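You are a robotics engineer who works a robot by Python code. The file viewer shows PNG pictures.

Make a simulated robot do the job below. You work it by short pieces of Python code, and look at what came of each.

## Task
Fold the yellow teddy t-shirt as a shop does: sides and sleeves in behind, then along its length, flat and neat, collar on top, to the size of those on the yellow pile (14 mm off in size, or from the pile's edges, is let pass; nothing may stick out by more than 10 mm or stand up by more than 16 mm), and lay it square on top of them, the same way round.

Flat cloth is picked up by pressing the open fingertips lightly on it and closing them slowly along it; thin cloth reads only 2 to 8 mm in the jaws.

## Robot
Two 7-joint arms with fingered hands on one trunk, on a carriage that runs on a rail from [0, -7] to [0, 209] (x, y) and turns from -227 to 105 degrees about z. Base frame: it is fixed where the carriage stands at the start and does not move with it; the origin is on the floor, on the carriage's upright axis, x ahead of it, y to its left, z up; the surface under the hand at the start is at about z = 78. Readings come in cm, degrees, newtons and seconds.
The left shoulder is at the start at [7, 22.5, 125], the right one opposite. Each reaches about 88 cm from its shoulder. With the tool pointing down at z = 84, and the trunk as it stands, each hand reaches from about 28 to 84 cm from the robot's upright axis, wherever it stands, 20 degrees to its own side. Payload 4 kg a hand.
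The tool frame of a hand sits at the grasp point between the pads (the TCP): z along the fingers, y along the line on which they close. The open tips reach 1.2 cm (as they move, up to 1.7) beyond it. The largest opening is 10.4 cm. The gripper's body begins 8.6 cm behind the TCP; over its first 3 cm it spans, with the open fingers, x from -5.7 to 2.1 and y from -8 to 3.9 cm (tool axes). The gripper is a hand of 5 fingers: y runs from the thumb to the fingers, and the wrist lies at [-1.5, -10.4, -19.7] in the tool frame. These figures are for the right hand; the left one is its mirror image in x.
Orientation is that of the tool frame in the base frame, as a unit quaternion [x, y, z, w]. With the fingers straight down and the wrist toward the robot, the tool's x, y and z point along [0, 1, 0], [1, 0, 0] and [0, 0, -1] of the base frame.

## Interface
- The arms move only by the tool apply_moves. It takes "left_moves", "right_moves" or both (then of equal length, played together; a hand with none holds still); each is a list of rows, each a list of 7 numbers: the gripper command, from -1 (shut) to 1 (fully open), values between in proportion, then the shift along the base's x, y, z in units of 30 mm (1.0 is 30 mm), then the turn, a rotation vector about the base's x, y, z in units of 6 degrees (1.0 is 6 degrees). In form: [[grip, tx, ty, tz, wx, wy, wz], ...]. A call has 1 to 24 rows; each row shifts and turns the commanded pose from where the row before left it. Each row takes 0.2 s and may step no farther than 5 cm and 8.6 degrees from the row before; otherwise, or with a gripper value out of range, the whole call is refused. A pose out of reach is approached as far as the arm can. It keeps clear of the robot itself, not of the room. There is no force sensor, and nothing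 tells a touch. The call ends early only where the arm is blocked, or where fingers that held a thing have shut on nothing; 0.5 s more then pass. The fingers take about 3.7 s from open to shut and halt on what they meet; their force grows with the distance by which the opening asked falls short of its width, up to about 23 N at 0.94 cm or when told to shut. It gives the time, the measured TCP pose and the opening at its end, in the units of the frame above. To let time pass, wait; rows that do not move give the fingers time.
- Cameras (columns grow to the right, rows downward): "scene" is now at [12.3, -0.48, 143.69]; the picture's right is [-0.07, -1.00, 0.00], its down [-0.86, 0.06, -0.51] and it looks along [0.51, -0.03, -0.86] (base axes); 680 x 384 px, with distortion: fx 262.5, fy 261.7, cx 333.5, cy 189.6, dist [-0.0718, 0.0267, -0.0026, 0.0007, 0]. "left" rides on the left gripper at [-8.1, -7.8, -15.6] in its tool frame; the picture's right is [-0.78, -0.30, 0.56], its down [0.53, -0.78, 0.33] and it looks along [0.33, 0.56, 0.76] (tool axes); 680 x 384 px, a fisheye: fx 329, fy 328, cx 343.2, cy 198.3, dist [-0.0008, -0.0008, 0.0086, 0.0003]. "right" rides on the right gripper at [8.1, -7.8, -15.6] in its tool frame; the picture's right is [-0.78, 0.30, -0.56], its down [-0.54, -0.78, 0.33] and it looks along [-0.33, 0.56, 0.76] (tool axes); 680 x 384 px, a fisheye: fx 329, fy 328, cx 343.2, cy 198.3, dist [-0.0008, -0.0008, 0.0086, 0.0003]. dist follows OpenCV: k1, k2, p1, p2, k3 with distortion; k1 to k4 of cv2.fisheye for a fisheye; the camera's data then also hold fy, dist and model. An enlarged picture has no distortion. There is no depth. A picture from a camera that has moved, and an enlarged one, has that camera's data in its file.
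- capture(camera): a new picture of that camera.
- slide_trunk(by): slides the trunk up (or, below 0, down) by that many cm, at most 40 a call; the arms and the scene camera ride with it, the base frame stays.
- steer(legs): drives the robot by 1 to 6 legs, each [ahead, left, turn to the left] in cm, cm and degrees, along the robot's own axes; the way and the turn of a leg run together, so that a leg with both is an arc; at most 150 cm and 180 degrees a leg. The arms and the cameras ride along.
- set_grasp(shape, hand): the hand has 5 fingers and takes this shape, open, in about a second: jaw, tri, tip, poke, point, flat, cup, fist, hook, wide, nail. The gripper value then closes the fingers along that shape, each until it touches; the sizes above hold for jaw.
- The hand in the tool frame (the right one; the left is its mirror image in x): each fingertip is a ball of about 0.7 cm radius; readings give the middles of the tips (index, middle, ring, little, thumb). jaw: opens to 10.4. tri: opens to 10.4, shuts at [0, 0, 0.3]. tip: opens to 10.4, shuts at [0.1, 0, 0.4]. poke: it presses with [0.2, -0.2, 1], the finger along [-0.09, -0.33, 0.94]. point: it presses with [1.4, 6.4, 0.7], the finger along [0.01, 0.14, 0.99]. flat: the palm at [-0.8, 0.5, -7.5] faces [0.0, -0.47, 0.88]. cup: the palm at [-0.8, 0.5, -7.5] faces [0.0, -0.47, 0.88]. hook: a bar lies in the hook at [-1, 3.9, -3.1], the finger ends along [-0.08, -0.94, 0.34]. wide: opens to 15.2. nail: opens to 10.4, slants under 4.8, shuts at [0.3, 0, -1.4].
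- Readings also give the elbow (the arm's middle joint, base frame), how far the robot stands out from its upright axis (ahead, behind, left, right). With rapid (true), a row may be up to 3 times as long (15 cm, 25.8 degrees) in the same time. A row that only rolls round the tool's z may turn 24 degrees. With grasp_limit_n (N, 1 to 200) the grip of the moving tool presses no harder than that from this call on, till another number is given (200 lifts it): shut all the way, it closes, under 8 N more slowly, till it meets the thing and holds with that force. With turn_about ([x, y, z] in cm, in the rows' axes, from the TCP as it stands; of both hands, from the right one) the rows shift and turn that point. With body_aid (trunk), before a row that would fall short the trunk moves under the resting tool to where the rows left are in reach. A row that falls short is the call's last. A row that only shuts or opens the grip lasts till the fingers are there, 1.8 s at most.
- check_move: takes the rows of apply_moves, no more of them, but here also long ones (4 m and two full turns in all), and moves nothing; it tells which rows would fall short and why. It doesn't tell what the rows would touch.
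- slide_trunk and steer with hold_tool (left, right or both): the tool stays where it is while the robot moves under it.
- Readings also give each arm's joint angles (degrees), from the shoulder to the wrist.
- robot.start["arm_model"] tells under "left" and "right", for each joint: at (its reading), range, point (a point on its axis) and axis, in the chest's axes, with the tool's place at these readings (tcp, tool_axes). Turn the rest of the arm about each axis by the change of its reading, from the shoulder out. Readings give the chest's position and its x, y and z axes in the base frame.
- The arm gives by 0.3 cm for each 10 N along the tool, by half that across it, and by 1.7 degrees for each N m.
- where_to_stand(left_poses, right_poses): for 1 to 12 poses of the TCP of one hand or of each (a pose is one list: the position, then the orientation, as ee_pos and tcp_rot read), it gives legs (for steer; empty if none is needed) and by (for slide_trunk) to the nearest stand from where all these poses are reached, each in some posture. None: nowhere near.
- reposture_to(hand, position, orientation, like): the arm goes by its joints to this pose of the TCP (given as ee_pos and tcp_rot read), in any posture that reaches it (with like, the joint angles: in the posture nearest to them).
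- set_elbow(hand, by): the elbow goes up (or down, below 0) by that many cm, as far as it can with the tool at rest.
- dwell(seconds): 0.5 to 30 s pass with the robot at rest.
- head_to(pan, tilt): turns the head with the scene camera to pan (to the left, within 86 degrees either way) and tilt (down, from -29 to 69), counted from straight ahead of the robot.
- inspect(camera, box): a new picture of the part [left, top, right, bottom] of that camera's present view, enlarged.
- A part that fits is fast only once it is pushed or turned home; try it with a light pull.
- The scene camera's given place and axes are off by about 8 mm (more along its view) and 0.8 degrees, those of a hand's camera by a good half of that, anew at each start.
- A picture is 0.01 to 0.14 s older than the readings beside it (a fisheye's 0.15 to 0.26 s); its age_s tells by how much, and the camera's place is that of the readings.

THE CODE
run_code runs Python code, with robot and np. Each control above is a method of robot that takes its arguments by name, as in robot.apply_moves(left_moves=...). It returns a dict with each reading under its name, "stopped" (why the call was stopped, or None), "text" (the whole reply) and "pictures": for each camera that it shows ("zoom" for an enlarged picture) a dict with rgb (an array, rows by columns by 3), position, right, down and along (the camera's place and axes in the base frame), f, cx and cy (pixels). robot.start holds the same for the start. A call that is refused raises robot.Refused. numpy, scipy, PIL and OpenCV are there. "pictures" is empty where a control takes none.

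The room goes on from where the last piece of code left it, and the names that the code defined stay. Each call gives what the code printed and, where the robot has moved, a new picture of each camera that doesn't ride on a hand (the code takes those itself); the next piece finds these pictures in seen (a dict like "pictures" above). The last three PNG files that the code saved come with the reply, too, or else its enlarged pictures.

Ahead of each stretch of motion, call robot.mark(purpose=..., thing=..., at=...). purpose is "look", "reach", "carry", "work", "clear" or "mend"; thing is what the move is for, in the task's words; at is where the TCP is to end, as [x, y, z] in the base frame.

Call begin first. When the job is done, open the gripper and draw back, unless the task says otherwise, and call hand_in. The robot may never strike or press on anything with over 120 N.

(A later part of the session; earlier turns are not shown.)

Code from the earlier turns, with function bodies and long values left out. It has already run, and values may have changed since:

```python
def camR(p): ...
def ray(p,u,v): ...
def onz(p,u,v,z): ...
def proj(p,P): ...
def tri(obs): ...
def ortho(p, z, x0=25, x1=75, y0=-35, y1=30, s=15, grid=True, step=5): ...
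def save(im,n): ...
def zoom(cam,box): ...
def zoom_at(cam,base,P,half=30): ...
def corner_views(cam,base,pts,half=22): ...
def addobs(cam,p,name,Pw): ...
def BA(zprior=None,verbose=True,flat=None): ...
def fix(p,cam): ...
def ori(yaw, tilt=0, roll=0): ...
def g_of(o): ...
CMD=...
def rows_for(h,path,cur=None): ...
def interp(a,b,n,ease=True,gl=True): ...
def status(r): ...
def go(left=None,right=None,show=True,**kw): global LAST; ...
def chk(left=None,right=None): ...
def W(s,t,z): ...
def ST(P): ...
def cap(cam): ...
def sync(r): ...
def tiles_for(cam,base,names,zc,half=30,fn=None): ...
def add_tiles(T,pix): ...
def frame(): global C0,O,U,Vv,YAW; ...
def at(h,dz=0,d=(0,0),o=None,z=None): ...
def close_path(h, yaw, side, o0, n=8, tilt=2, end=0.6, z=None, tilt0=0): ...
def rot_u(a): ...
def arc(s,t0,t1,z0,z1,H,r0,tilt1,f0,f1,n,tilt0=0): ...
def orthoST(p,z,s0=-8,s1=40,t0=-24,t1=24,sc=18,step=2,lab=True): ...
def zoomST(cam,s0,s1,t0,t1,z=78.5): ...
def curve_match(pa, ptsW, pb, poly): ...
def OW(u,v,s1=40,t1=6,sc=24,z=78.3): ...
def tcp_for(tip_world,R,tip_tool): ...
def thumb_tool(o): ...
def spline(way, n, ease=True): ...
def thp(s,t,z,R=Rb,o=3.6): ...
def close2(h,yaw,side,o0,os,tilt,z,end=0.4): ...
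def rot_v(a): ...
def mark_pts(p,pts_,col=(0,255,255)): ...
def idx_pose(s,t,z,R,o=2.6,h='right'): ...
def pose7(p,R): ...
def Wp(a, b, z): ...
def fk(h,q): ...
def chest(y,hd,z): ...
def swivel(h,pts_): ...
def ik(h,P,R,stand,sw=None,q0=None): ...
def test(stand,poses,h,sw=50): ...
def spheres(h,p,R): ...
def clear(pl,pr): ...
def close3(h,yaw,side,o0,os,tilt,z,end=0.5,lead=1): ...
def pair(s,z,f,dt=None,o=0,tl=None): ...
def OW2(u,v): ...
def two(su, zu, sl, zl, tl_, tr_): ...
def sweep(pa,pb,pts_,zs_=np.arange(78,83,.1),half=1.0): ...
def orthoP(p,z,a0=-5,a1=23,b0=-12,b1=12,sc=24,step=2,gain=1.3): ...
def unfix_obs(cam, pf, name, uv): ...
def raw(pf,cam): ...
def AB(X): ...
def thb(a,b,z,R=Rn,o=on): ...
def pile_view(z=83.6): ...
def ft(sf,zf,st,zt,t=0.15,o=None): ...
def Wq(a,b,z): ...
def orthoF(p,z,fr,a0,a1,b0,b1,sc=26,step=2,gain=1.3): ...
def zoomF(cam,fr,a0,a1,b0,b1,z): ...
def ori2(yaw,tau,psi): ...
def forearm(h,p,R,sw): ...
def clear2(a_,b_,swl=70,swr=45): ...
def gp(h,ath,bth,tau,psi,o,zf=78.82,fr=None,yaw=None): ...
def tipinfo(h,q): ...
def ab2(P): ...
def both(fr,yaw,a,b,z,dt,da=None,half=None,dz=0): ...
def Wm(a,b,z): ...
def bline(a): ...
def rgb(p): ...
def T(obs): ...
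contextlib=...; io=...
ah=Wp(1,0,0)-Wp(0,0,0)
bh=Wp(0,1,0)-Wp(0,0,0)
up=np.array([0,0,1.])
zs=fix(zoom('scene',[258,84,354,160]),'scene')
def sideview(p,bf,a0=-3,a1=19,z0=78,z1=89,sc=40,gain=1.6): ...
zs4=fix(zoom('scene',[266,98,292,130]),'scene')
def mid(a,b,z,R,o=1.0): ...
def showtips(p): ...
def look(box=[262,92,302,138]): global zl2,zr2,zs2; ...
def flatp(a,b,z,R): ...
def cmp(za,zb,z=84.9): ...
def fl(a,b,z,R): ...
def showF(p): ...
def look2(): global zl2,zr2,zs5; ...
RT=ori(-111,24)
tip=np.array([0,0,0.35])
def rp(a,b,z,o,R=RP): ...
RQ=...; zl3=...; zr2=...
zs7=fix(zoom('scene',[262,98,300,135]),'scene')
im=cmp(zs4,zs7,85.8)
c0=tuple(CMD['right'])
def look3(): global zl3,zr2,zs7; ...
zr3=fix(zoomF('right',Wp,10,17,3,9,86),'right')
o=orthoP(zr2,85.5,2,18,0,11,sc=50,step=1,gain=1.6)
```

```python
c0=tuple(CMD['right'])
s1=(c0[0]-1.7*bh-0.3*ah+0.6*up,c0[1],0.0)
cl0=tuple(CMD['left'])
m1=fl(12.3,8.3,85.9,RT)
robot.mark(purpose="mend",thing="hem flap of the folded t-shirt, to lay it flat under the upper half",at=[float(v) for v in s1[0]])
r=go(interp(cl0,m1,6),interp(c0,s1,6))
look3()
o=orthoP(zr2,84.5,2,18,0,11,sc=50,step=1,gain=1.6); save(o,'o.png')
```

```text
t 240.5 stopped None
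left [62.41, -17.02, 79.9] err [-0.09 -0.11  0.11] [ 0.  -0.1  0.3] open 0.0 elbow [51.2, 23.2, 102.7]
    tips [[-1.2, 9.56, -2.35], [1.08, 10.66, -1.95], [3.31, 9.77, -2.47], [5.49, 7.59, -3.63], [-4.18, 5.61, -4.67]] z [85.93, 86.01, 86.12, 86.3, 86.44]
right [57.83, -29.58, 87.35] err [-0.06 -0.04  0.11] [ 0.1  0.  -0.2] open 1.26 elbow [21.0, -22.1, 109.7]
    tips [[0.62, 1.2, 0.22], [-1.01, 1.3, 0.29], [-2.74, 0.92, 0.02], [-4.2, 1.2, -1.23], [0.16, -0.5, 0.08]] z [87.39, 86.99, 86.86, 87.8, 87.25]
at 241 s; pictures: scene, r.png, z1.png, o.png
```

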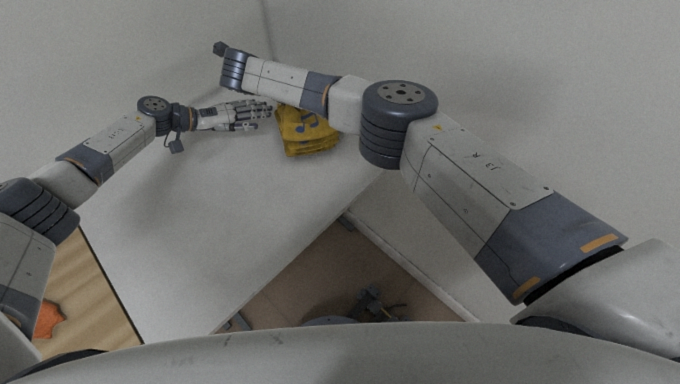

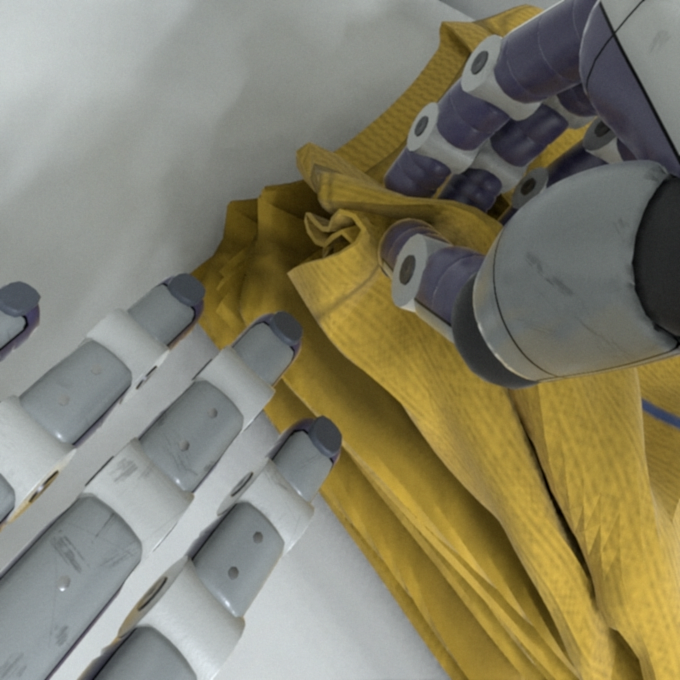

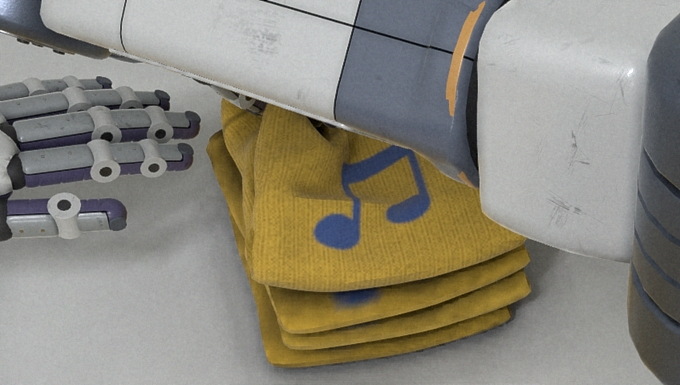

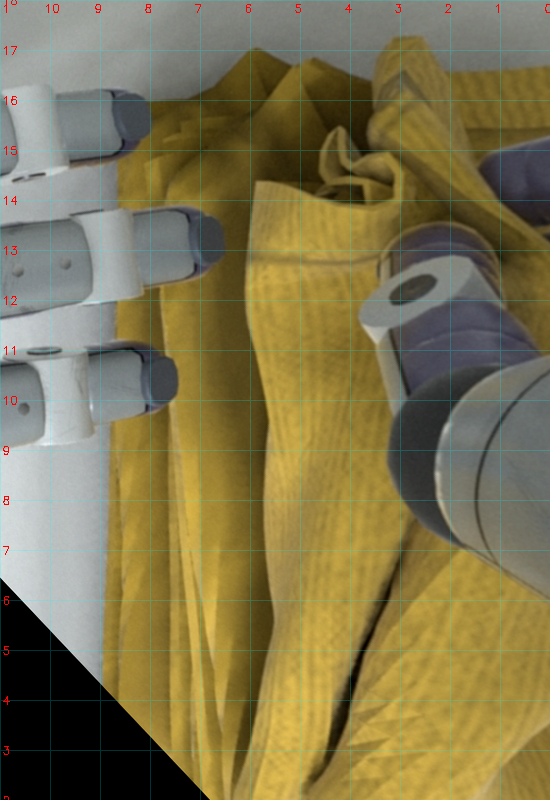

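```python
cl0=tuple(CMD['left'])
m2=fl(12.1,5.55,84.45,RT)
pl=spline([cl0,fl(12.15,6.4,85.95,RT),fl(12.1,5.65,85.4,RT),m2],9)
r=go(pl,None)
look3()
o=orthoP(zr2,84.5,2,18,0,11,sc=50,step=1,gain=1.6); save(o,'o.png')
```

```text
t 243.0 stopped None
left [60.93, -19.29, 78.51] err [-0.06 -0.08  0.17] [-0.3  0.1  0.3] open 0.0 elbow [50.6, 21.5, 101.8]
    tips [[-1.22, 9.68, -2.51], [1.1, 10.8, -2.11], [3.31, 9.77, -2.47], [5.49, 7.59, -3.63], [-4.18, 5.61, -4.67]] z [84.78, 84.88, 84.78, 84.94, 85.08]
right [57.83, -29.54, 87.39] err [-0.06  0.    0.15] [ 0.1  0.  -0.2] open 1.08 elbow [21.0, -22.1, 109.7]
    tips [[0.52, 1.11, 0.31], [-1.12, 1.31, 0.3], [-2.66, 0.72, 0.04], [-4.34, 1.0, -1.21], [-0.02, -0.48, 0.12]] z [87.31, 87.0, 86.88, 87.77, 87.22]
at 243 s; pictures: scene, r.png, z1.png, o.png
```

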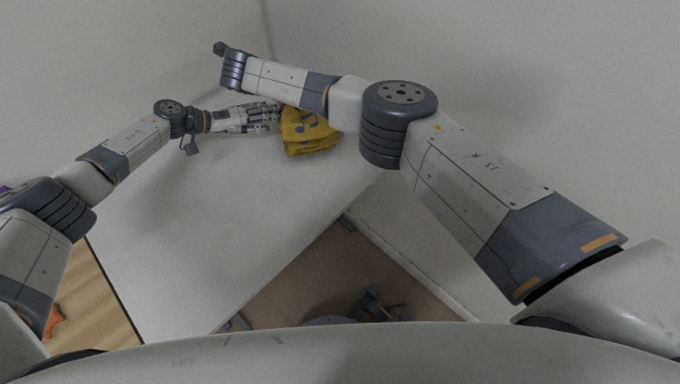

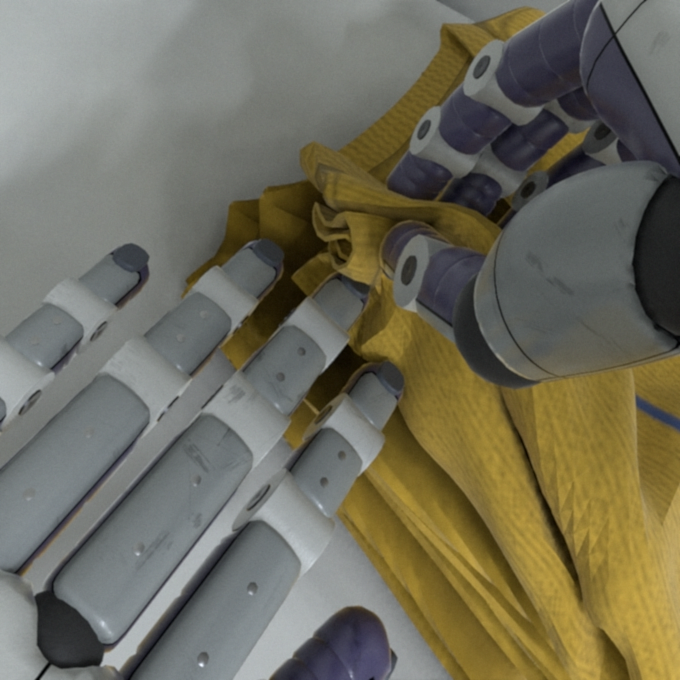

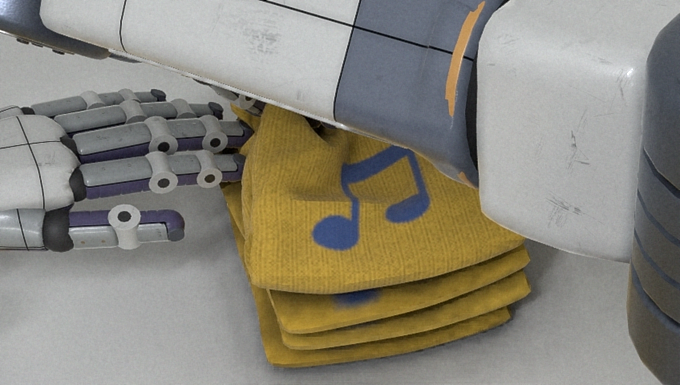

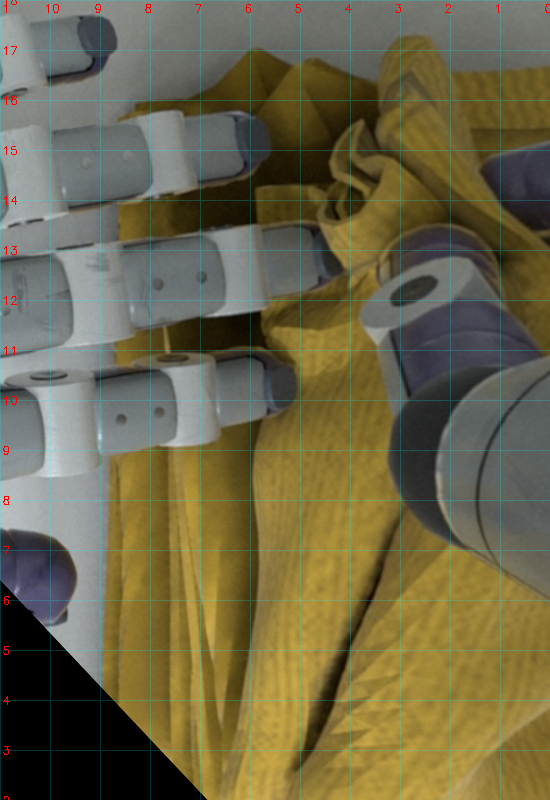

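```python
c0=tuple(CMD['right'])
s2=(c0[0]-0.3*bh-0.3*ah+2.0*up,c0[1],0.0)
r=go(None,[c0,c0]+interp(c0,s2,8,False),grasp_limit_n=1.5)
look3()
```

```text
t 245.7 stopped None
left [60.89, -19.33, 78.6] err [-0.1  -0.12  0.26] [-0.5  0.1  0.4] open 0.0 elbow [50.6, 21.5, 101.7]
    tips [[-1.16, 9.56, -2.45], [1.11, 10.61, -2.1], [3.31, 9.77, -2.47], [5.49, 7.59, -3.63], [-4.18, 5.61, -4.67]] z [84.79, 84.92, 84.91, 85.06, 85.17]
right [57.43, -29.61, 89.39] err [-0.05  0.05  0.15] [ 0.1  0.  -0.2] open 0.39 elbow [20.6, -23.3, 110.51]
    tips [[0.54, 1.05, 0.39], [-1.05, 0.96, 0.43], [-2.71, 0.36, 0.06], [-4.22, 0.63, -1.2], [-0.01, -0.79, 0.3]] z [89.23, 88.85, 88.81, 89.75, 89.02]
at 246 s; pictures: scene, l.png, r.png, z1.png
```

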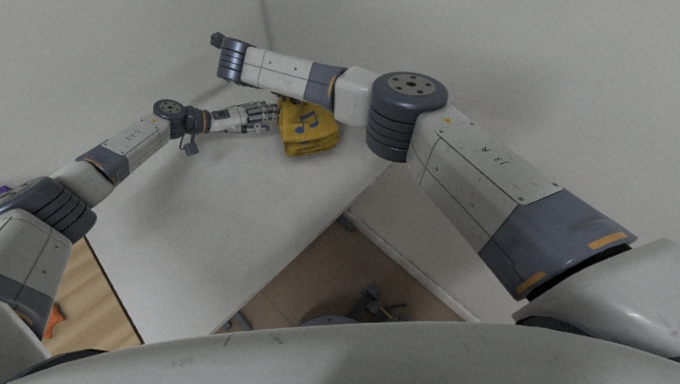

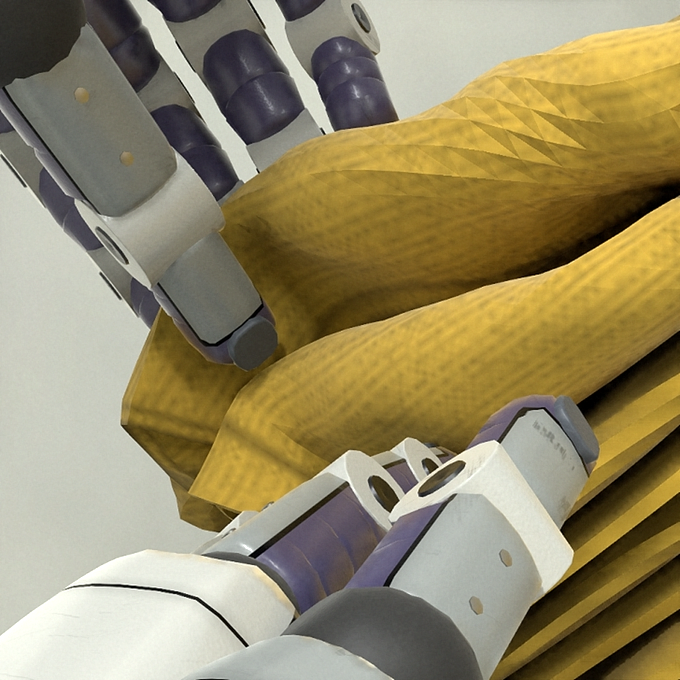

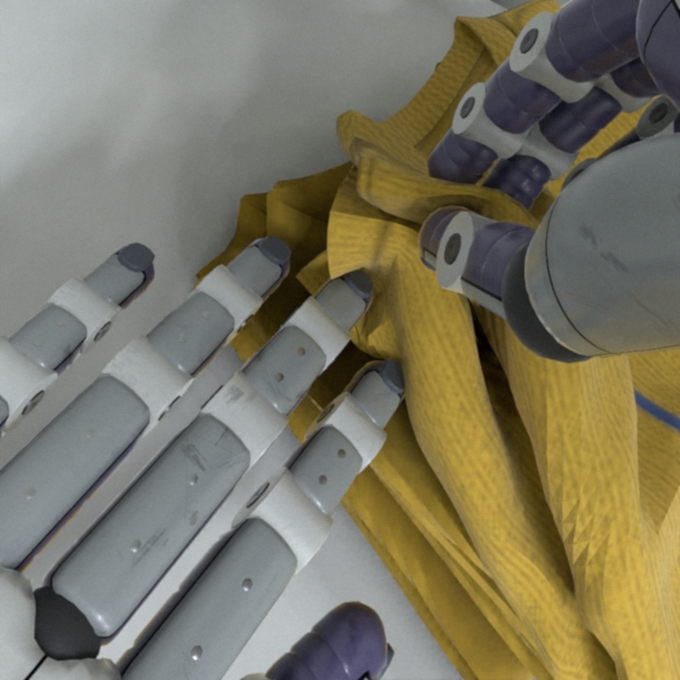

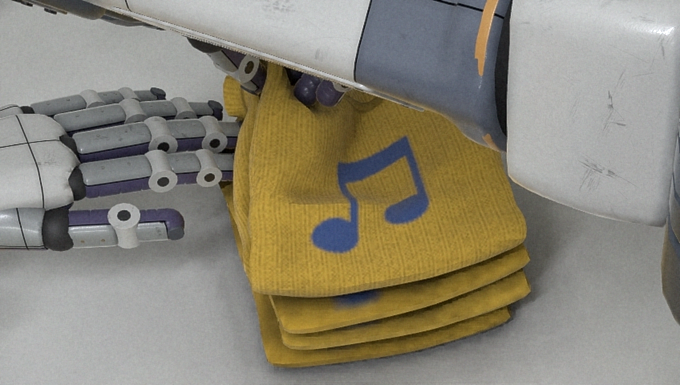

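```python
c0=tuple(CMD['right'])
s3=(c0[0]-0.6*bh-0.9*ah+3.0*up,c0[1],0.0)
r=go(None,[c0]+interp(c0,s3,7),grasp_limit_n=7)
look3()
zl3=fix(zoomF('left',Wp,1,17,0,8,88),'left'); save(np.clip(zl3['rgb']*1.6,0,255).astype(np.uint8),'l.png')
zr2=fix(zoomF('right',Wp,4,17,-1,9,87),'right'); save(np.clip(zr2['rgb']*1.6,0,255).astype(np.uint8),'r.png')
```

```text
t 247.8 stopped None
left [60.88, -19.35, 78.65] err [-0.11 -0.14  0.31] [-0.6  0.1  0.4] open 0.0 elbow [50.6, 21.5, 101.7]
    tips [[-1.16, 9.56, -2.45], [1.1, 10.6, -1.93], [3.31, 9.77, -2.47], [5.49, 7.59, -3.63], [-4.18, 5.61, -4.67]] z [84.86, 84.82, 84.97, 85.13, 85.22]
right [56.33, -29.77, 92.37] err [-0.08 -0.02  0.13] [ 0.1  0.  -0.2] open 0.06 elbow [19.8, -25.4, 111.6]
    tips [[0.57, 0.92, 0.39], [-1.0, 0.91, 0.43], [-2.7, 0.3, 0.0], [-4.25, 0.49, -1.15], [0.03, -0.66, 0.31]] z [92.2, 91.84, 91.84, 92.66, 92.01]
at 248 s; pictures: scene, z1.png, l.png, r.png
```

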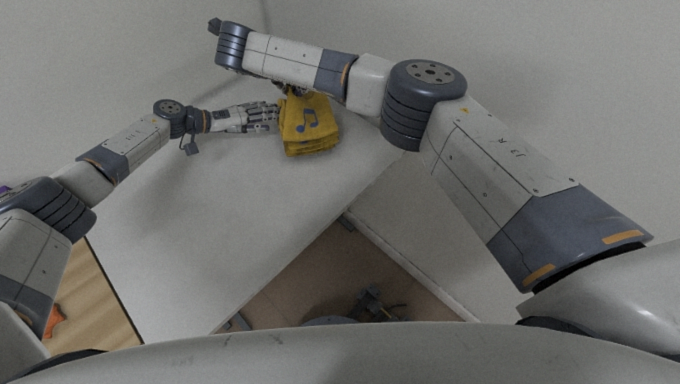

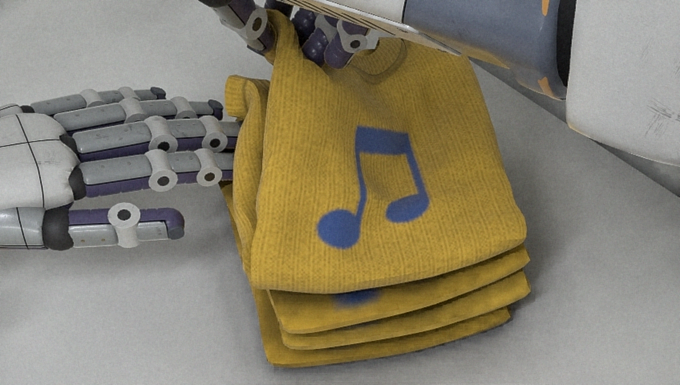

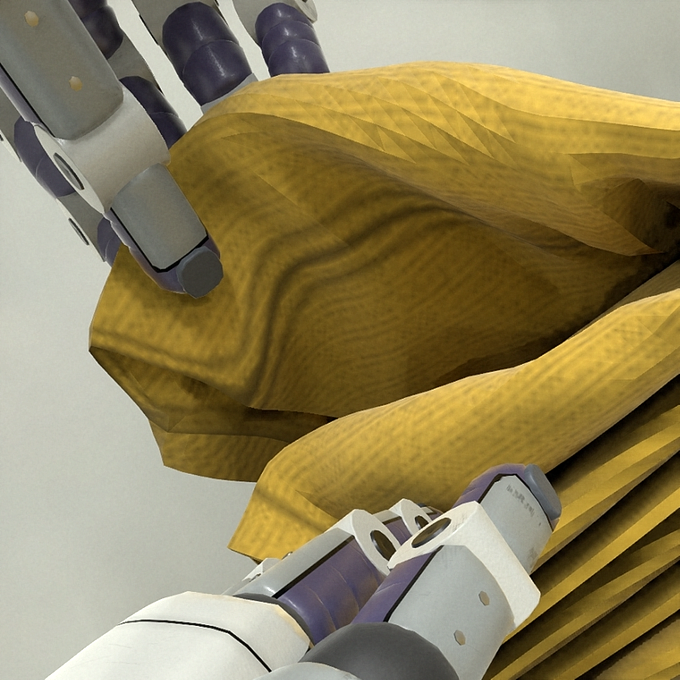

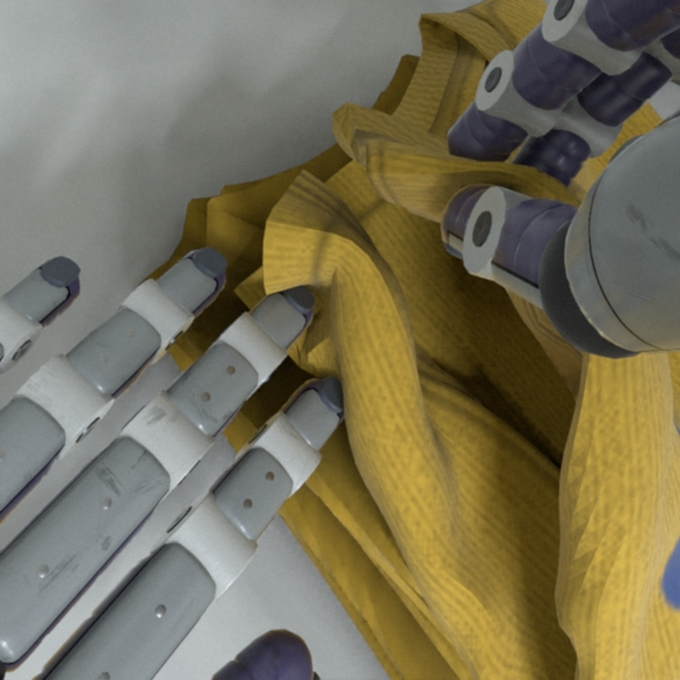

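```python
cl0=tuple(CMD['left'])
m3=fl(11.8,9.6,87.9,RT)
pl=spline([cl0,fl(12.1,5.75,85.0,RT),fl(12.0,7.6,85.5,RT),fl(11.9,9.4,86.6,RT),m3],10)
r=go(pl,None)
look3()
zr2=fix(zoomF('right',Wp,3,17,-2,10,85.5),'right'); save(np.clip(zr2['rgb']*1.6,0,255).astype(np.uint8),'r.png')
o=orthoP(zr2,84.5,0,18,-3,11,sc=45,step=1,gain=1.9); save(o,'o.png')
print(AB(zr2['position']),zr2['position'])
```

```text
t 250.4 stopped None
left [62.67, -15.63, 81.91] err [-0.02 -0.1   0.12] [ 0.  -0.1  0.3] open 0.0 elbow [51.6, 25.1, 103.7]
    tips [[-1.16, 9.56, -2.45], [1.14, 10.57, -2.05], [3.31, 9.77, -2.47], [5.49, 7.59, -3.63], [-4.18, 5.61, -4.67]] z [88.03, 88.07, 88.13, 88.31, 88.45]
right [56.38, -29.77, 92.36] err [-0.03 -0.02  0.12] [ 0.1  0.  -0.2] open 0.06 elbow [19.8, -25.4, 111.6]
    tips [[0.57, 0.92, 0.39], [-1.0, 0.91, 0.43], [-2.7, 0.3, 0.0], [-4.25, 0.49, -1.15], [0.03, -0.66, 0.31]] z [92.19, 91.83, 91.83, 92.65, 92.0]
[11.25488374 14.0690489 ] [ 62.16455337 -20.05140849 110.10663842]
at 250 s; pictures: scene, z1.png, r.png, o.png
```

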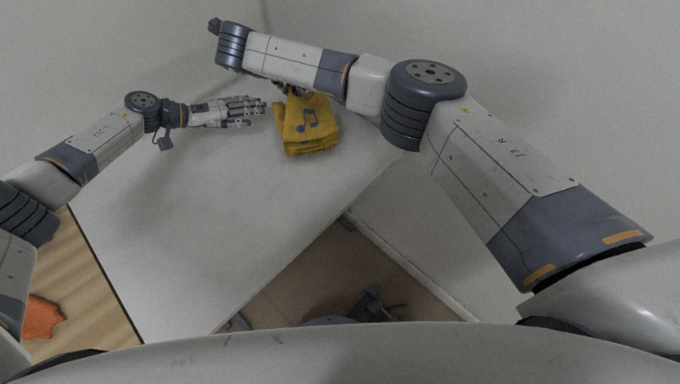

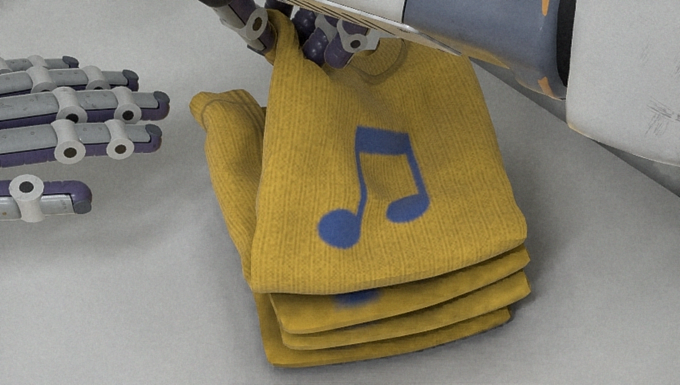

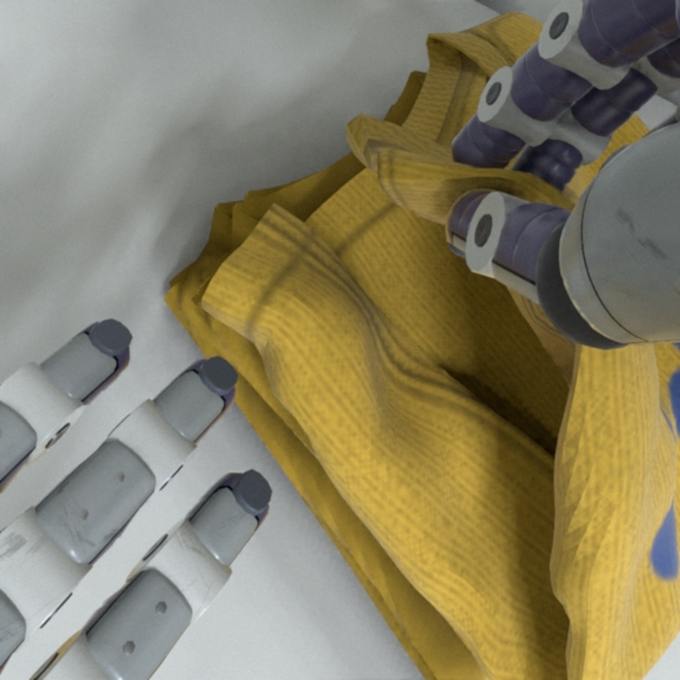

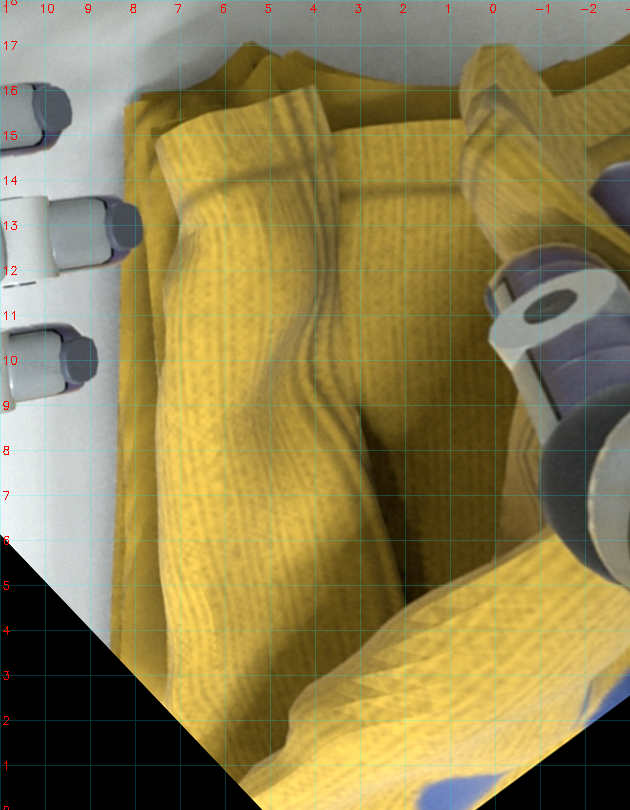

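```python
cl0=tuple(CMD['left'])
RT2=ori(-112,19)
n1=fl(11.9,6.0,88.0,RT2); n2=fl(11.9,6.2,86.4,RT2); n3=fl(11.9,6.3,85.1,RT2); n4=fl(11.8,4.0,85.05,RT2)
pl=spline([cl0,n1,n2,n3],10)+interp(n3,n4,7,False)
robot.mark(purpose="work",thing="stroke the hem flap flat under the lifted shoulder",at=[float(v) for v in n4[0]])
r=go(pl,None)
def look4():
    global zr2,zl3,zs7
    zs7=fix(zoom('scene',[248,84,354,160]),'scene'); save(np.clip(zs7['rgb']*1.3,0,255).astype(np.uint8),'z1.png')
    zr2=fix(zoomF('right',Wp,3,17,-2,10,85.5),'right'); save(np.clip(zr2['rgb']*1.6,0,255).astype(np.uint8),'r.png')
    o=orthoP(zr2,84.5,0,18,-3,11,sc=45,step=1,gain=1.9); save(o,'o.png')
look4()
```

```text
t 254.2 stopped None
left [60.22, -20.11, 79.88] err [-0.09 -0.11  0.14] [0.  0.2 0.1] open 0.0 elbow [51.4, 20.7, 103.7]
    tips [[-1.16, 9.56, -2.45], [1.07, 10.6, -1.9], [3.31, 9.77, -2.47], [5.49, 7.59, -3.63], [-4.18, 5.61, -4.67]] z [85.32, 85.13, 85.39, 85.77, 86.14]
right [56.38, -29.76, 92.37] err [-0.03 -0.01  0.13] [ 0.1  0.  -0.2] open 0.06 elbow [19.8, -25.4, 111.6]
    tips [[0.57, 0.92, 0.39], [-1.0, 0.91, 0.43], [-2.7, 0.3, 0.0], [-4.25, 0.49, -1.15], [0.03, -0.66, 0.31]] z [92.2, 91.84, 91.84, 92.66, 92.01]
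at 254 s; pictures: scene, z1.png, r.png, o.png
```

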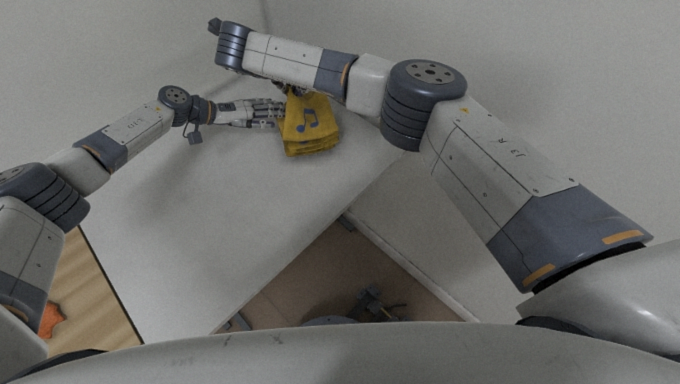

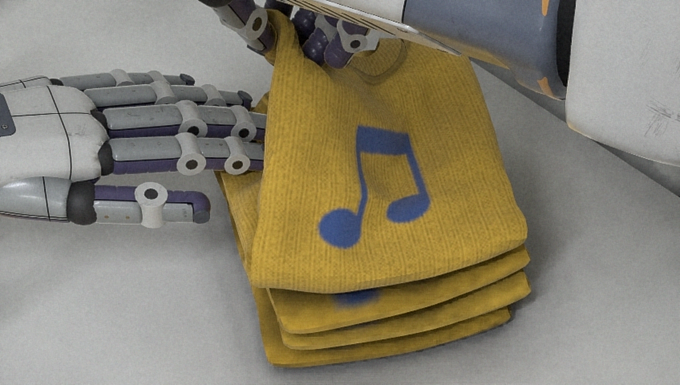

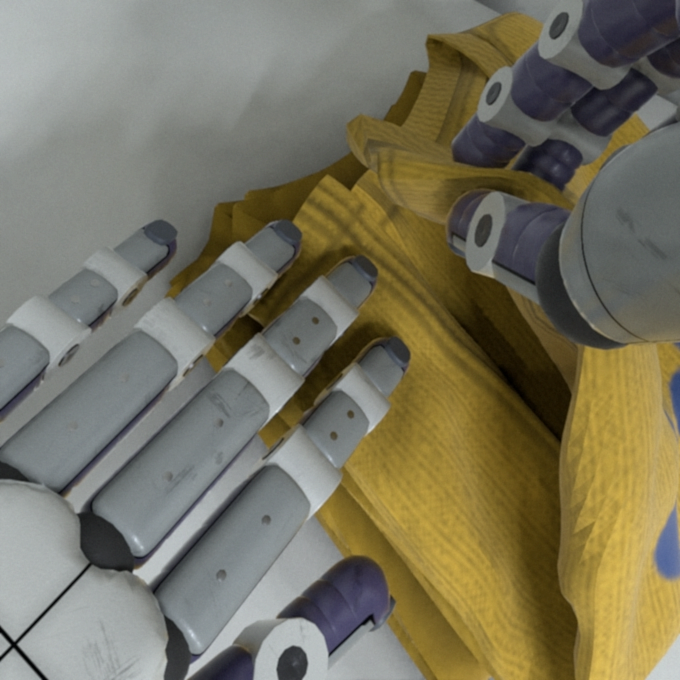

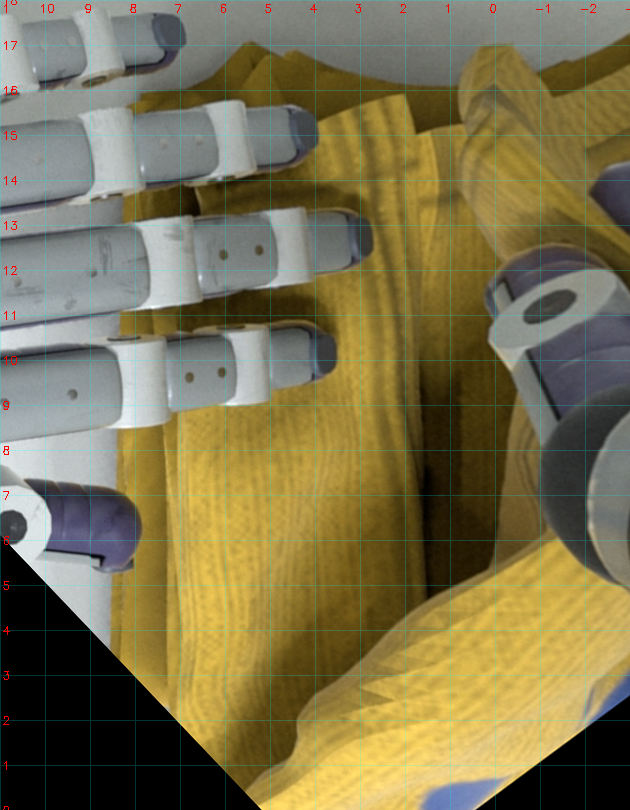

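```python
cl0=tuple(CMD['left'])
n5=fl(11.8,3.4,85.05,RT2); n6=fl(11.8,3.4,86.0,RT2); n7=fl(11.8,5.5,87.4,RT2); n8=fl(11.5,10,88.0,RT2); n9=fl(10.5,14.5,88.0,RT2)
pl=interp(cl0,n5,3)+spline([n5,n6,n7,n8,n9],11)
r=go(pl,None)
look4()
```

```text
t 257.4 stopped None
left [64.19, -10.33, 82.81] err [-0.08 -0.14  0.12] [0.3 0.1 0.1] open 0.0 elbow [52.1, 28.4, 105.8]
    tips [[-1.16, 9.56, -2.45], [1.02, 10.42, -1.54], [3.31, 9.77, -2.47], [5.49, 7.59, -3.63], [-4.18, 5.61, -4.67]] z [88.21, 87.62, 88.28, 88.67, 89.06]
right [56.38, -29.76, 92.37] err [-0.03 -0.01  0.13] [ 0.1  0.  -0.2] open 0.06 elbow [19.8, -25.4, 111.6]
    tips [[0.57, 0.92, 0.39], [-1.0, 0.91, 0.43], [-2.7, 0.3, 0.0], [-4.25, 0.49, -1.15], [0.03, -0.66, 0.31]] z [92.2, 91.84, 91.84, 92.66, 92.01]
at 257 s; pictures: scene, z1.png, r.png, o.png
```

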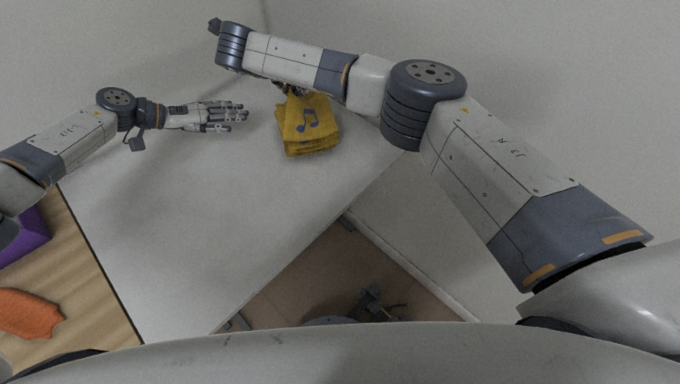

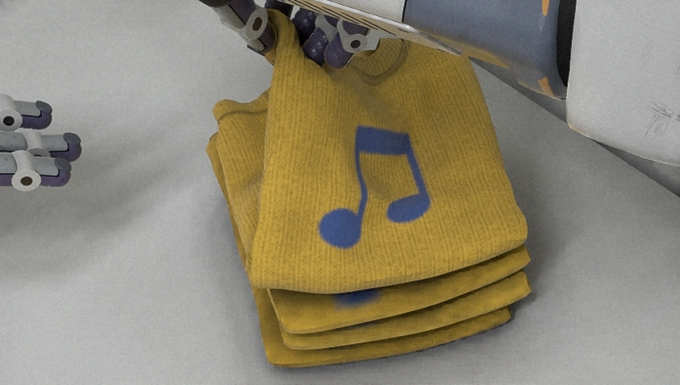

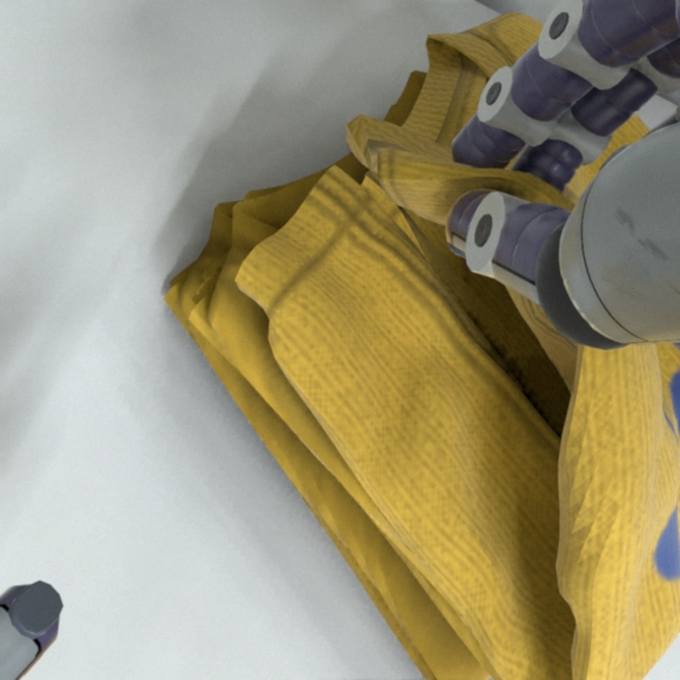

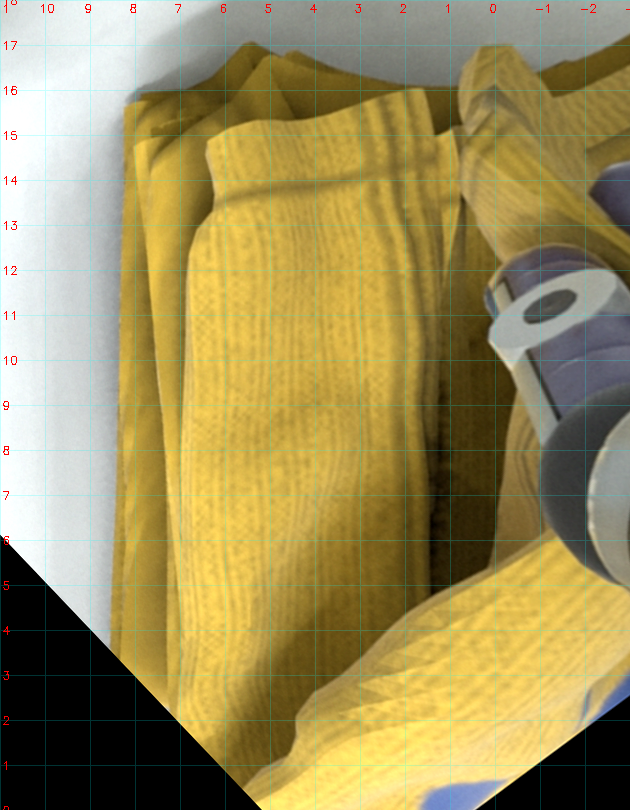

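```python
c0=tuple(CMD['right'])
print(AB(c0[0]+RQ.apply(tip)),(c0[0]+RQ.apply(tip))[2])
w=[c0,rp(11.7,3.9,90.2,0.0,RQ),rp(12.3,4.9,88.2,0.0,RQ),rp(12.6,5.3,86.9,0.0,RQ)]
pr=spline(w,11)
c=chk(None,pr)
robot.mark(purpose="carry",thing="left shoulder of the t-shirt back onto the hem half",at=[float(v) for v in w[-1][0]])
r=go(None,pr)
look3()
zl3=fix(zoomF('left',Wp,-1,17,2,8,86),'left'); save(np.clip(zl3['rgb']*1.6,0,255).astype(np.uint8),'l.png')
```

```text
[11.   2.8] 91.89999999999999
every row is in reach
right fingertips at the last pose, as now bent (base frame): [[59.7, -29.2, 87.2], [58.1, -29.3, 86.8], [56.3, -28.7, 86.8], [54.5, -28.8, 87.7], [59.1, -27.7, 87.0]]
t 259.9 stopped None
left [64.19, -10.34, 82.8] err [-0.08 -0.15  0.11] [0.3 0.1 0.1] open 0.0 elbow [52.1, 28.4, 105.8]
    tips [[-1.16, 9.56, -2.45], [1.02, 10.42, -1.54], [3.31, 9.77, -2.47], [5.49, 7.59, -3.63], [-4.18, 5.61, -4.67]] z [88.2, 87.61, 88.27, 88.66, 89.05]
right [58.97, -28.33, 87.36] err [-0.05  0.01  0.12] [ 0.1  0.  -0. ] open 0.06 elbow [21.9, -19.5, 109.7]
    tips [[0.57, 0.92, 0.39], [-1.0, 0.91, 0.43], [-2.7, 0.3, 0.0], [-4.25, 0.49, -1.15], [0.03, -0.66, 0.31]] z [87.19, 86.83, 86.83, 87.65, 87.0]
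at 260 s; pictures: scene, r.png, z1.png, l.png
```

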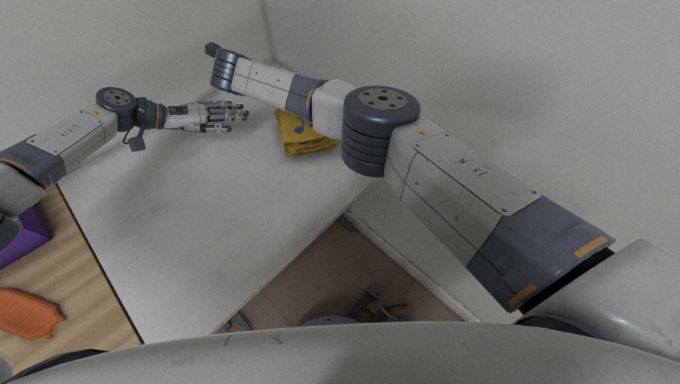

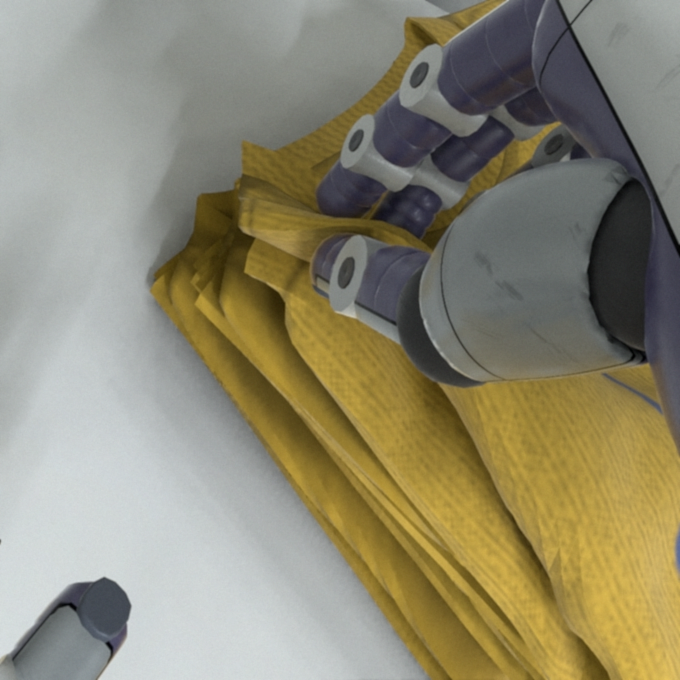

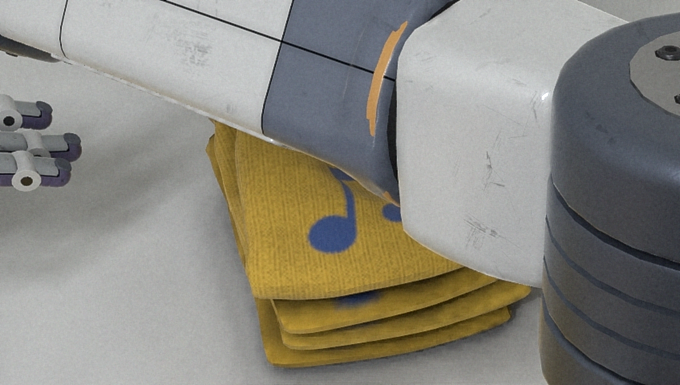

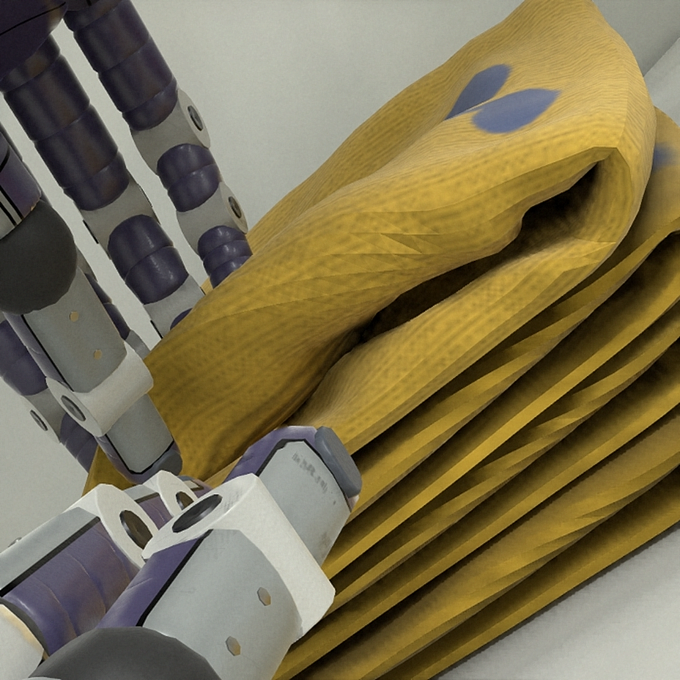

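```python
c0=tuple(CMD['right'])
for db,da,dz in((2.4,-1.0,0.5),(2.0,-1.3,0.5),(1.4,-1.0,0.4)):
    e1=(c0[0]+0.55*db*bh+0.55*da*ah+0.1*up,RQ,2.4); e2=(c0[0]+db*bh+da*ah+dz*up,RQ,2.8); e3=(c0[0]+(db-0.5)*bh+(da-1.0)*ah+4.5*up,ori(-84,6,10),2.8)
    pr=interp(c0,e1,5,False)+spline([e1,e2,e3],8)
    with contextlib.redirect_stdout(io.StringIO()):
        c=chk(None,pr)
    print(db,c['text'][:140])
    if 'every row is in reach' in c['text']:
        robot.mark(purpose="clear",thing="left shoulder of the folded t-shirt",at=[float(v) for v in e3[0]])
        r=go(None,pr); break
look4()
zl3=fix(zoomF('left',Wp,-1,17,2,8,86),'left'); save(np.clip(zl3['rgb']*1.6,0,255).astype(np.uint8),'l.png')
```

```text
2.4 right hand would fall short: row 6, 7 (row 6: the arm would meet the robot's body; short by 0.6 cm and 0.0 degrees; another posture of the a
2.0 right hand would fall short: row 6 (row 6: the arm would meet the robot's body; short by 0.4 cm and 0.0 degrees; another posture of the arm 
1.4 every row is in reach
right fingertips at the last pose, as now bent (base frame): [[58.4, -27.4, 91.6], [56.9, -27.6, 91.4], [55.1, -27.2, 
t 262.9 stopped None
left [64.18, -10.35, 82.8] err [-0.09 -0.16  0.11] [0.3 0.1 0.1] open 0.0 elbow [52.1, 28.4, 105.8]
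    tips [[-1.16, 9.56, -2.45], [1.02, 10.42, -1.54], [3.31, 9.77, -2.47], [5.49, 7.59, -3.63], [-4.18, 5.61, -4.67]] z [88.2, 87.61, 88.27, 88.66, 89.05]
right [57.7, -26.56, 91.87] err [-0.    0.02  0.13] [-0.2 -0.1 -0.2] open 2.82 elbow [20.8, -23.5, 111.8]
    tips [[0.63, 2.12, 0.5], [-1.12, 2.09, 0.38], [-2.69, 2.22, -0.01], [-4.33, 2.17, -1.21], [0.04, -2.2, 0.27]] z [91.72, 91.53, 91.65, 92.54, 91.38]
at 263 s; pictures: scene, r.png, o.png, l.png
```

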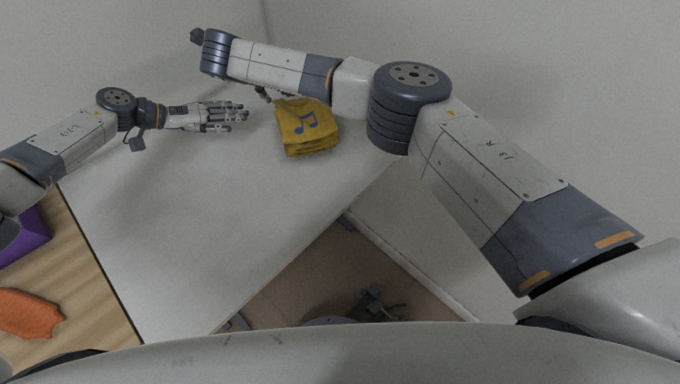

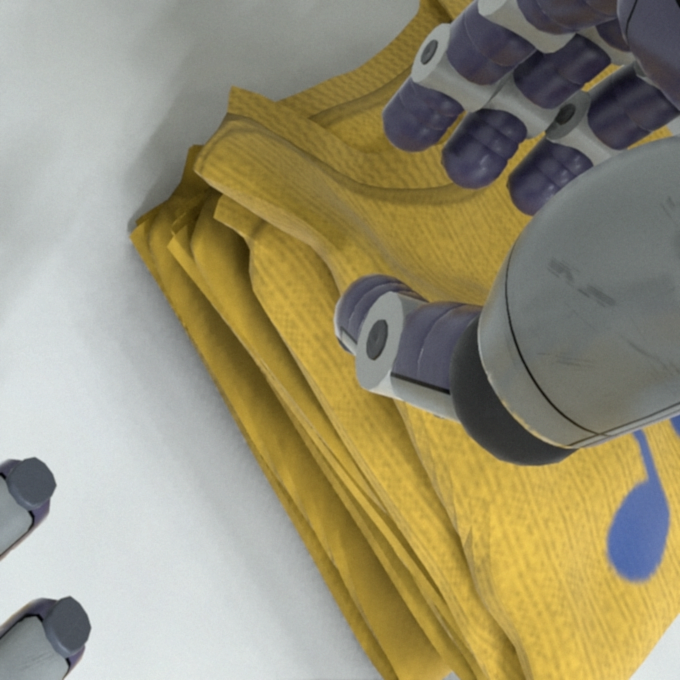

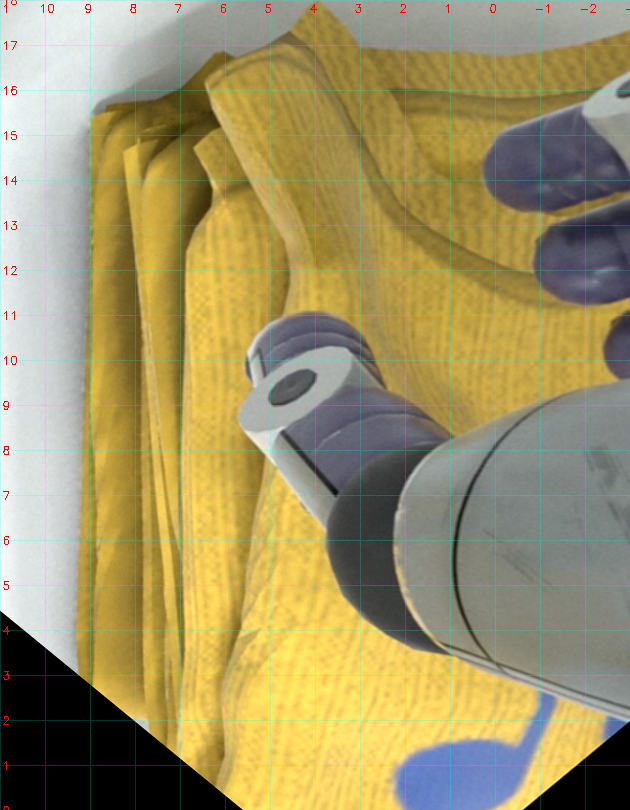

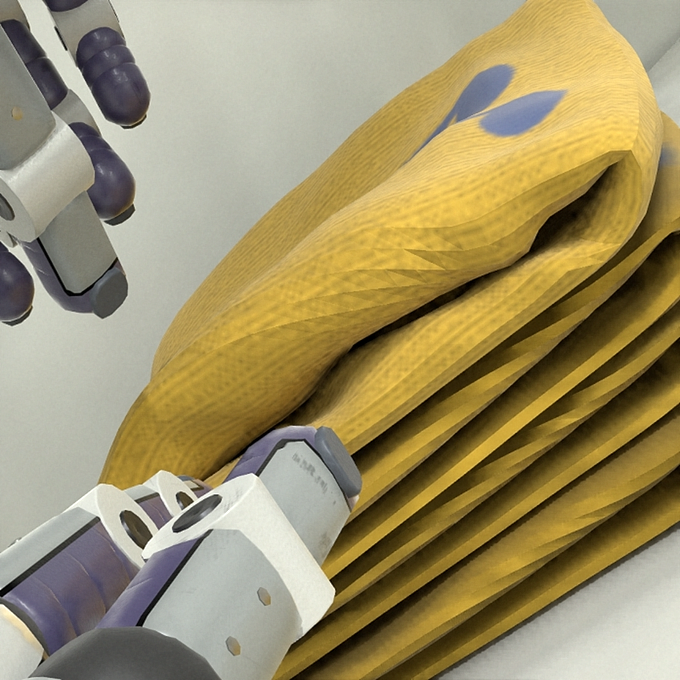

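```python
save(sideview(zl3,lambda A:A*0+5.5,a0=-2,a1=18,z0=82,z1=90,sc=45),'l.png')
zs6=fix(zoom('scene',[258,84,354,160]),'scene')
save(np.hstack([orthoP(zs,85.8),orthoP(zs6,85.8)]),'o.png')
zs7=fix(zoom('scene',[266,92,312,135]),'scene'); save(np.clip(zs7['rgb']*1.4,0,255).astype(np.uint8),'z1.png')
```

```text
at 263 s; pictures: l.png, o.png, z1.png
```

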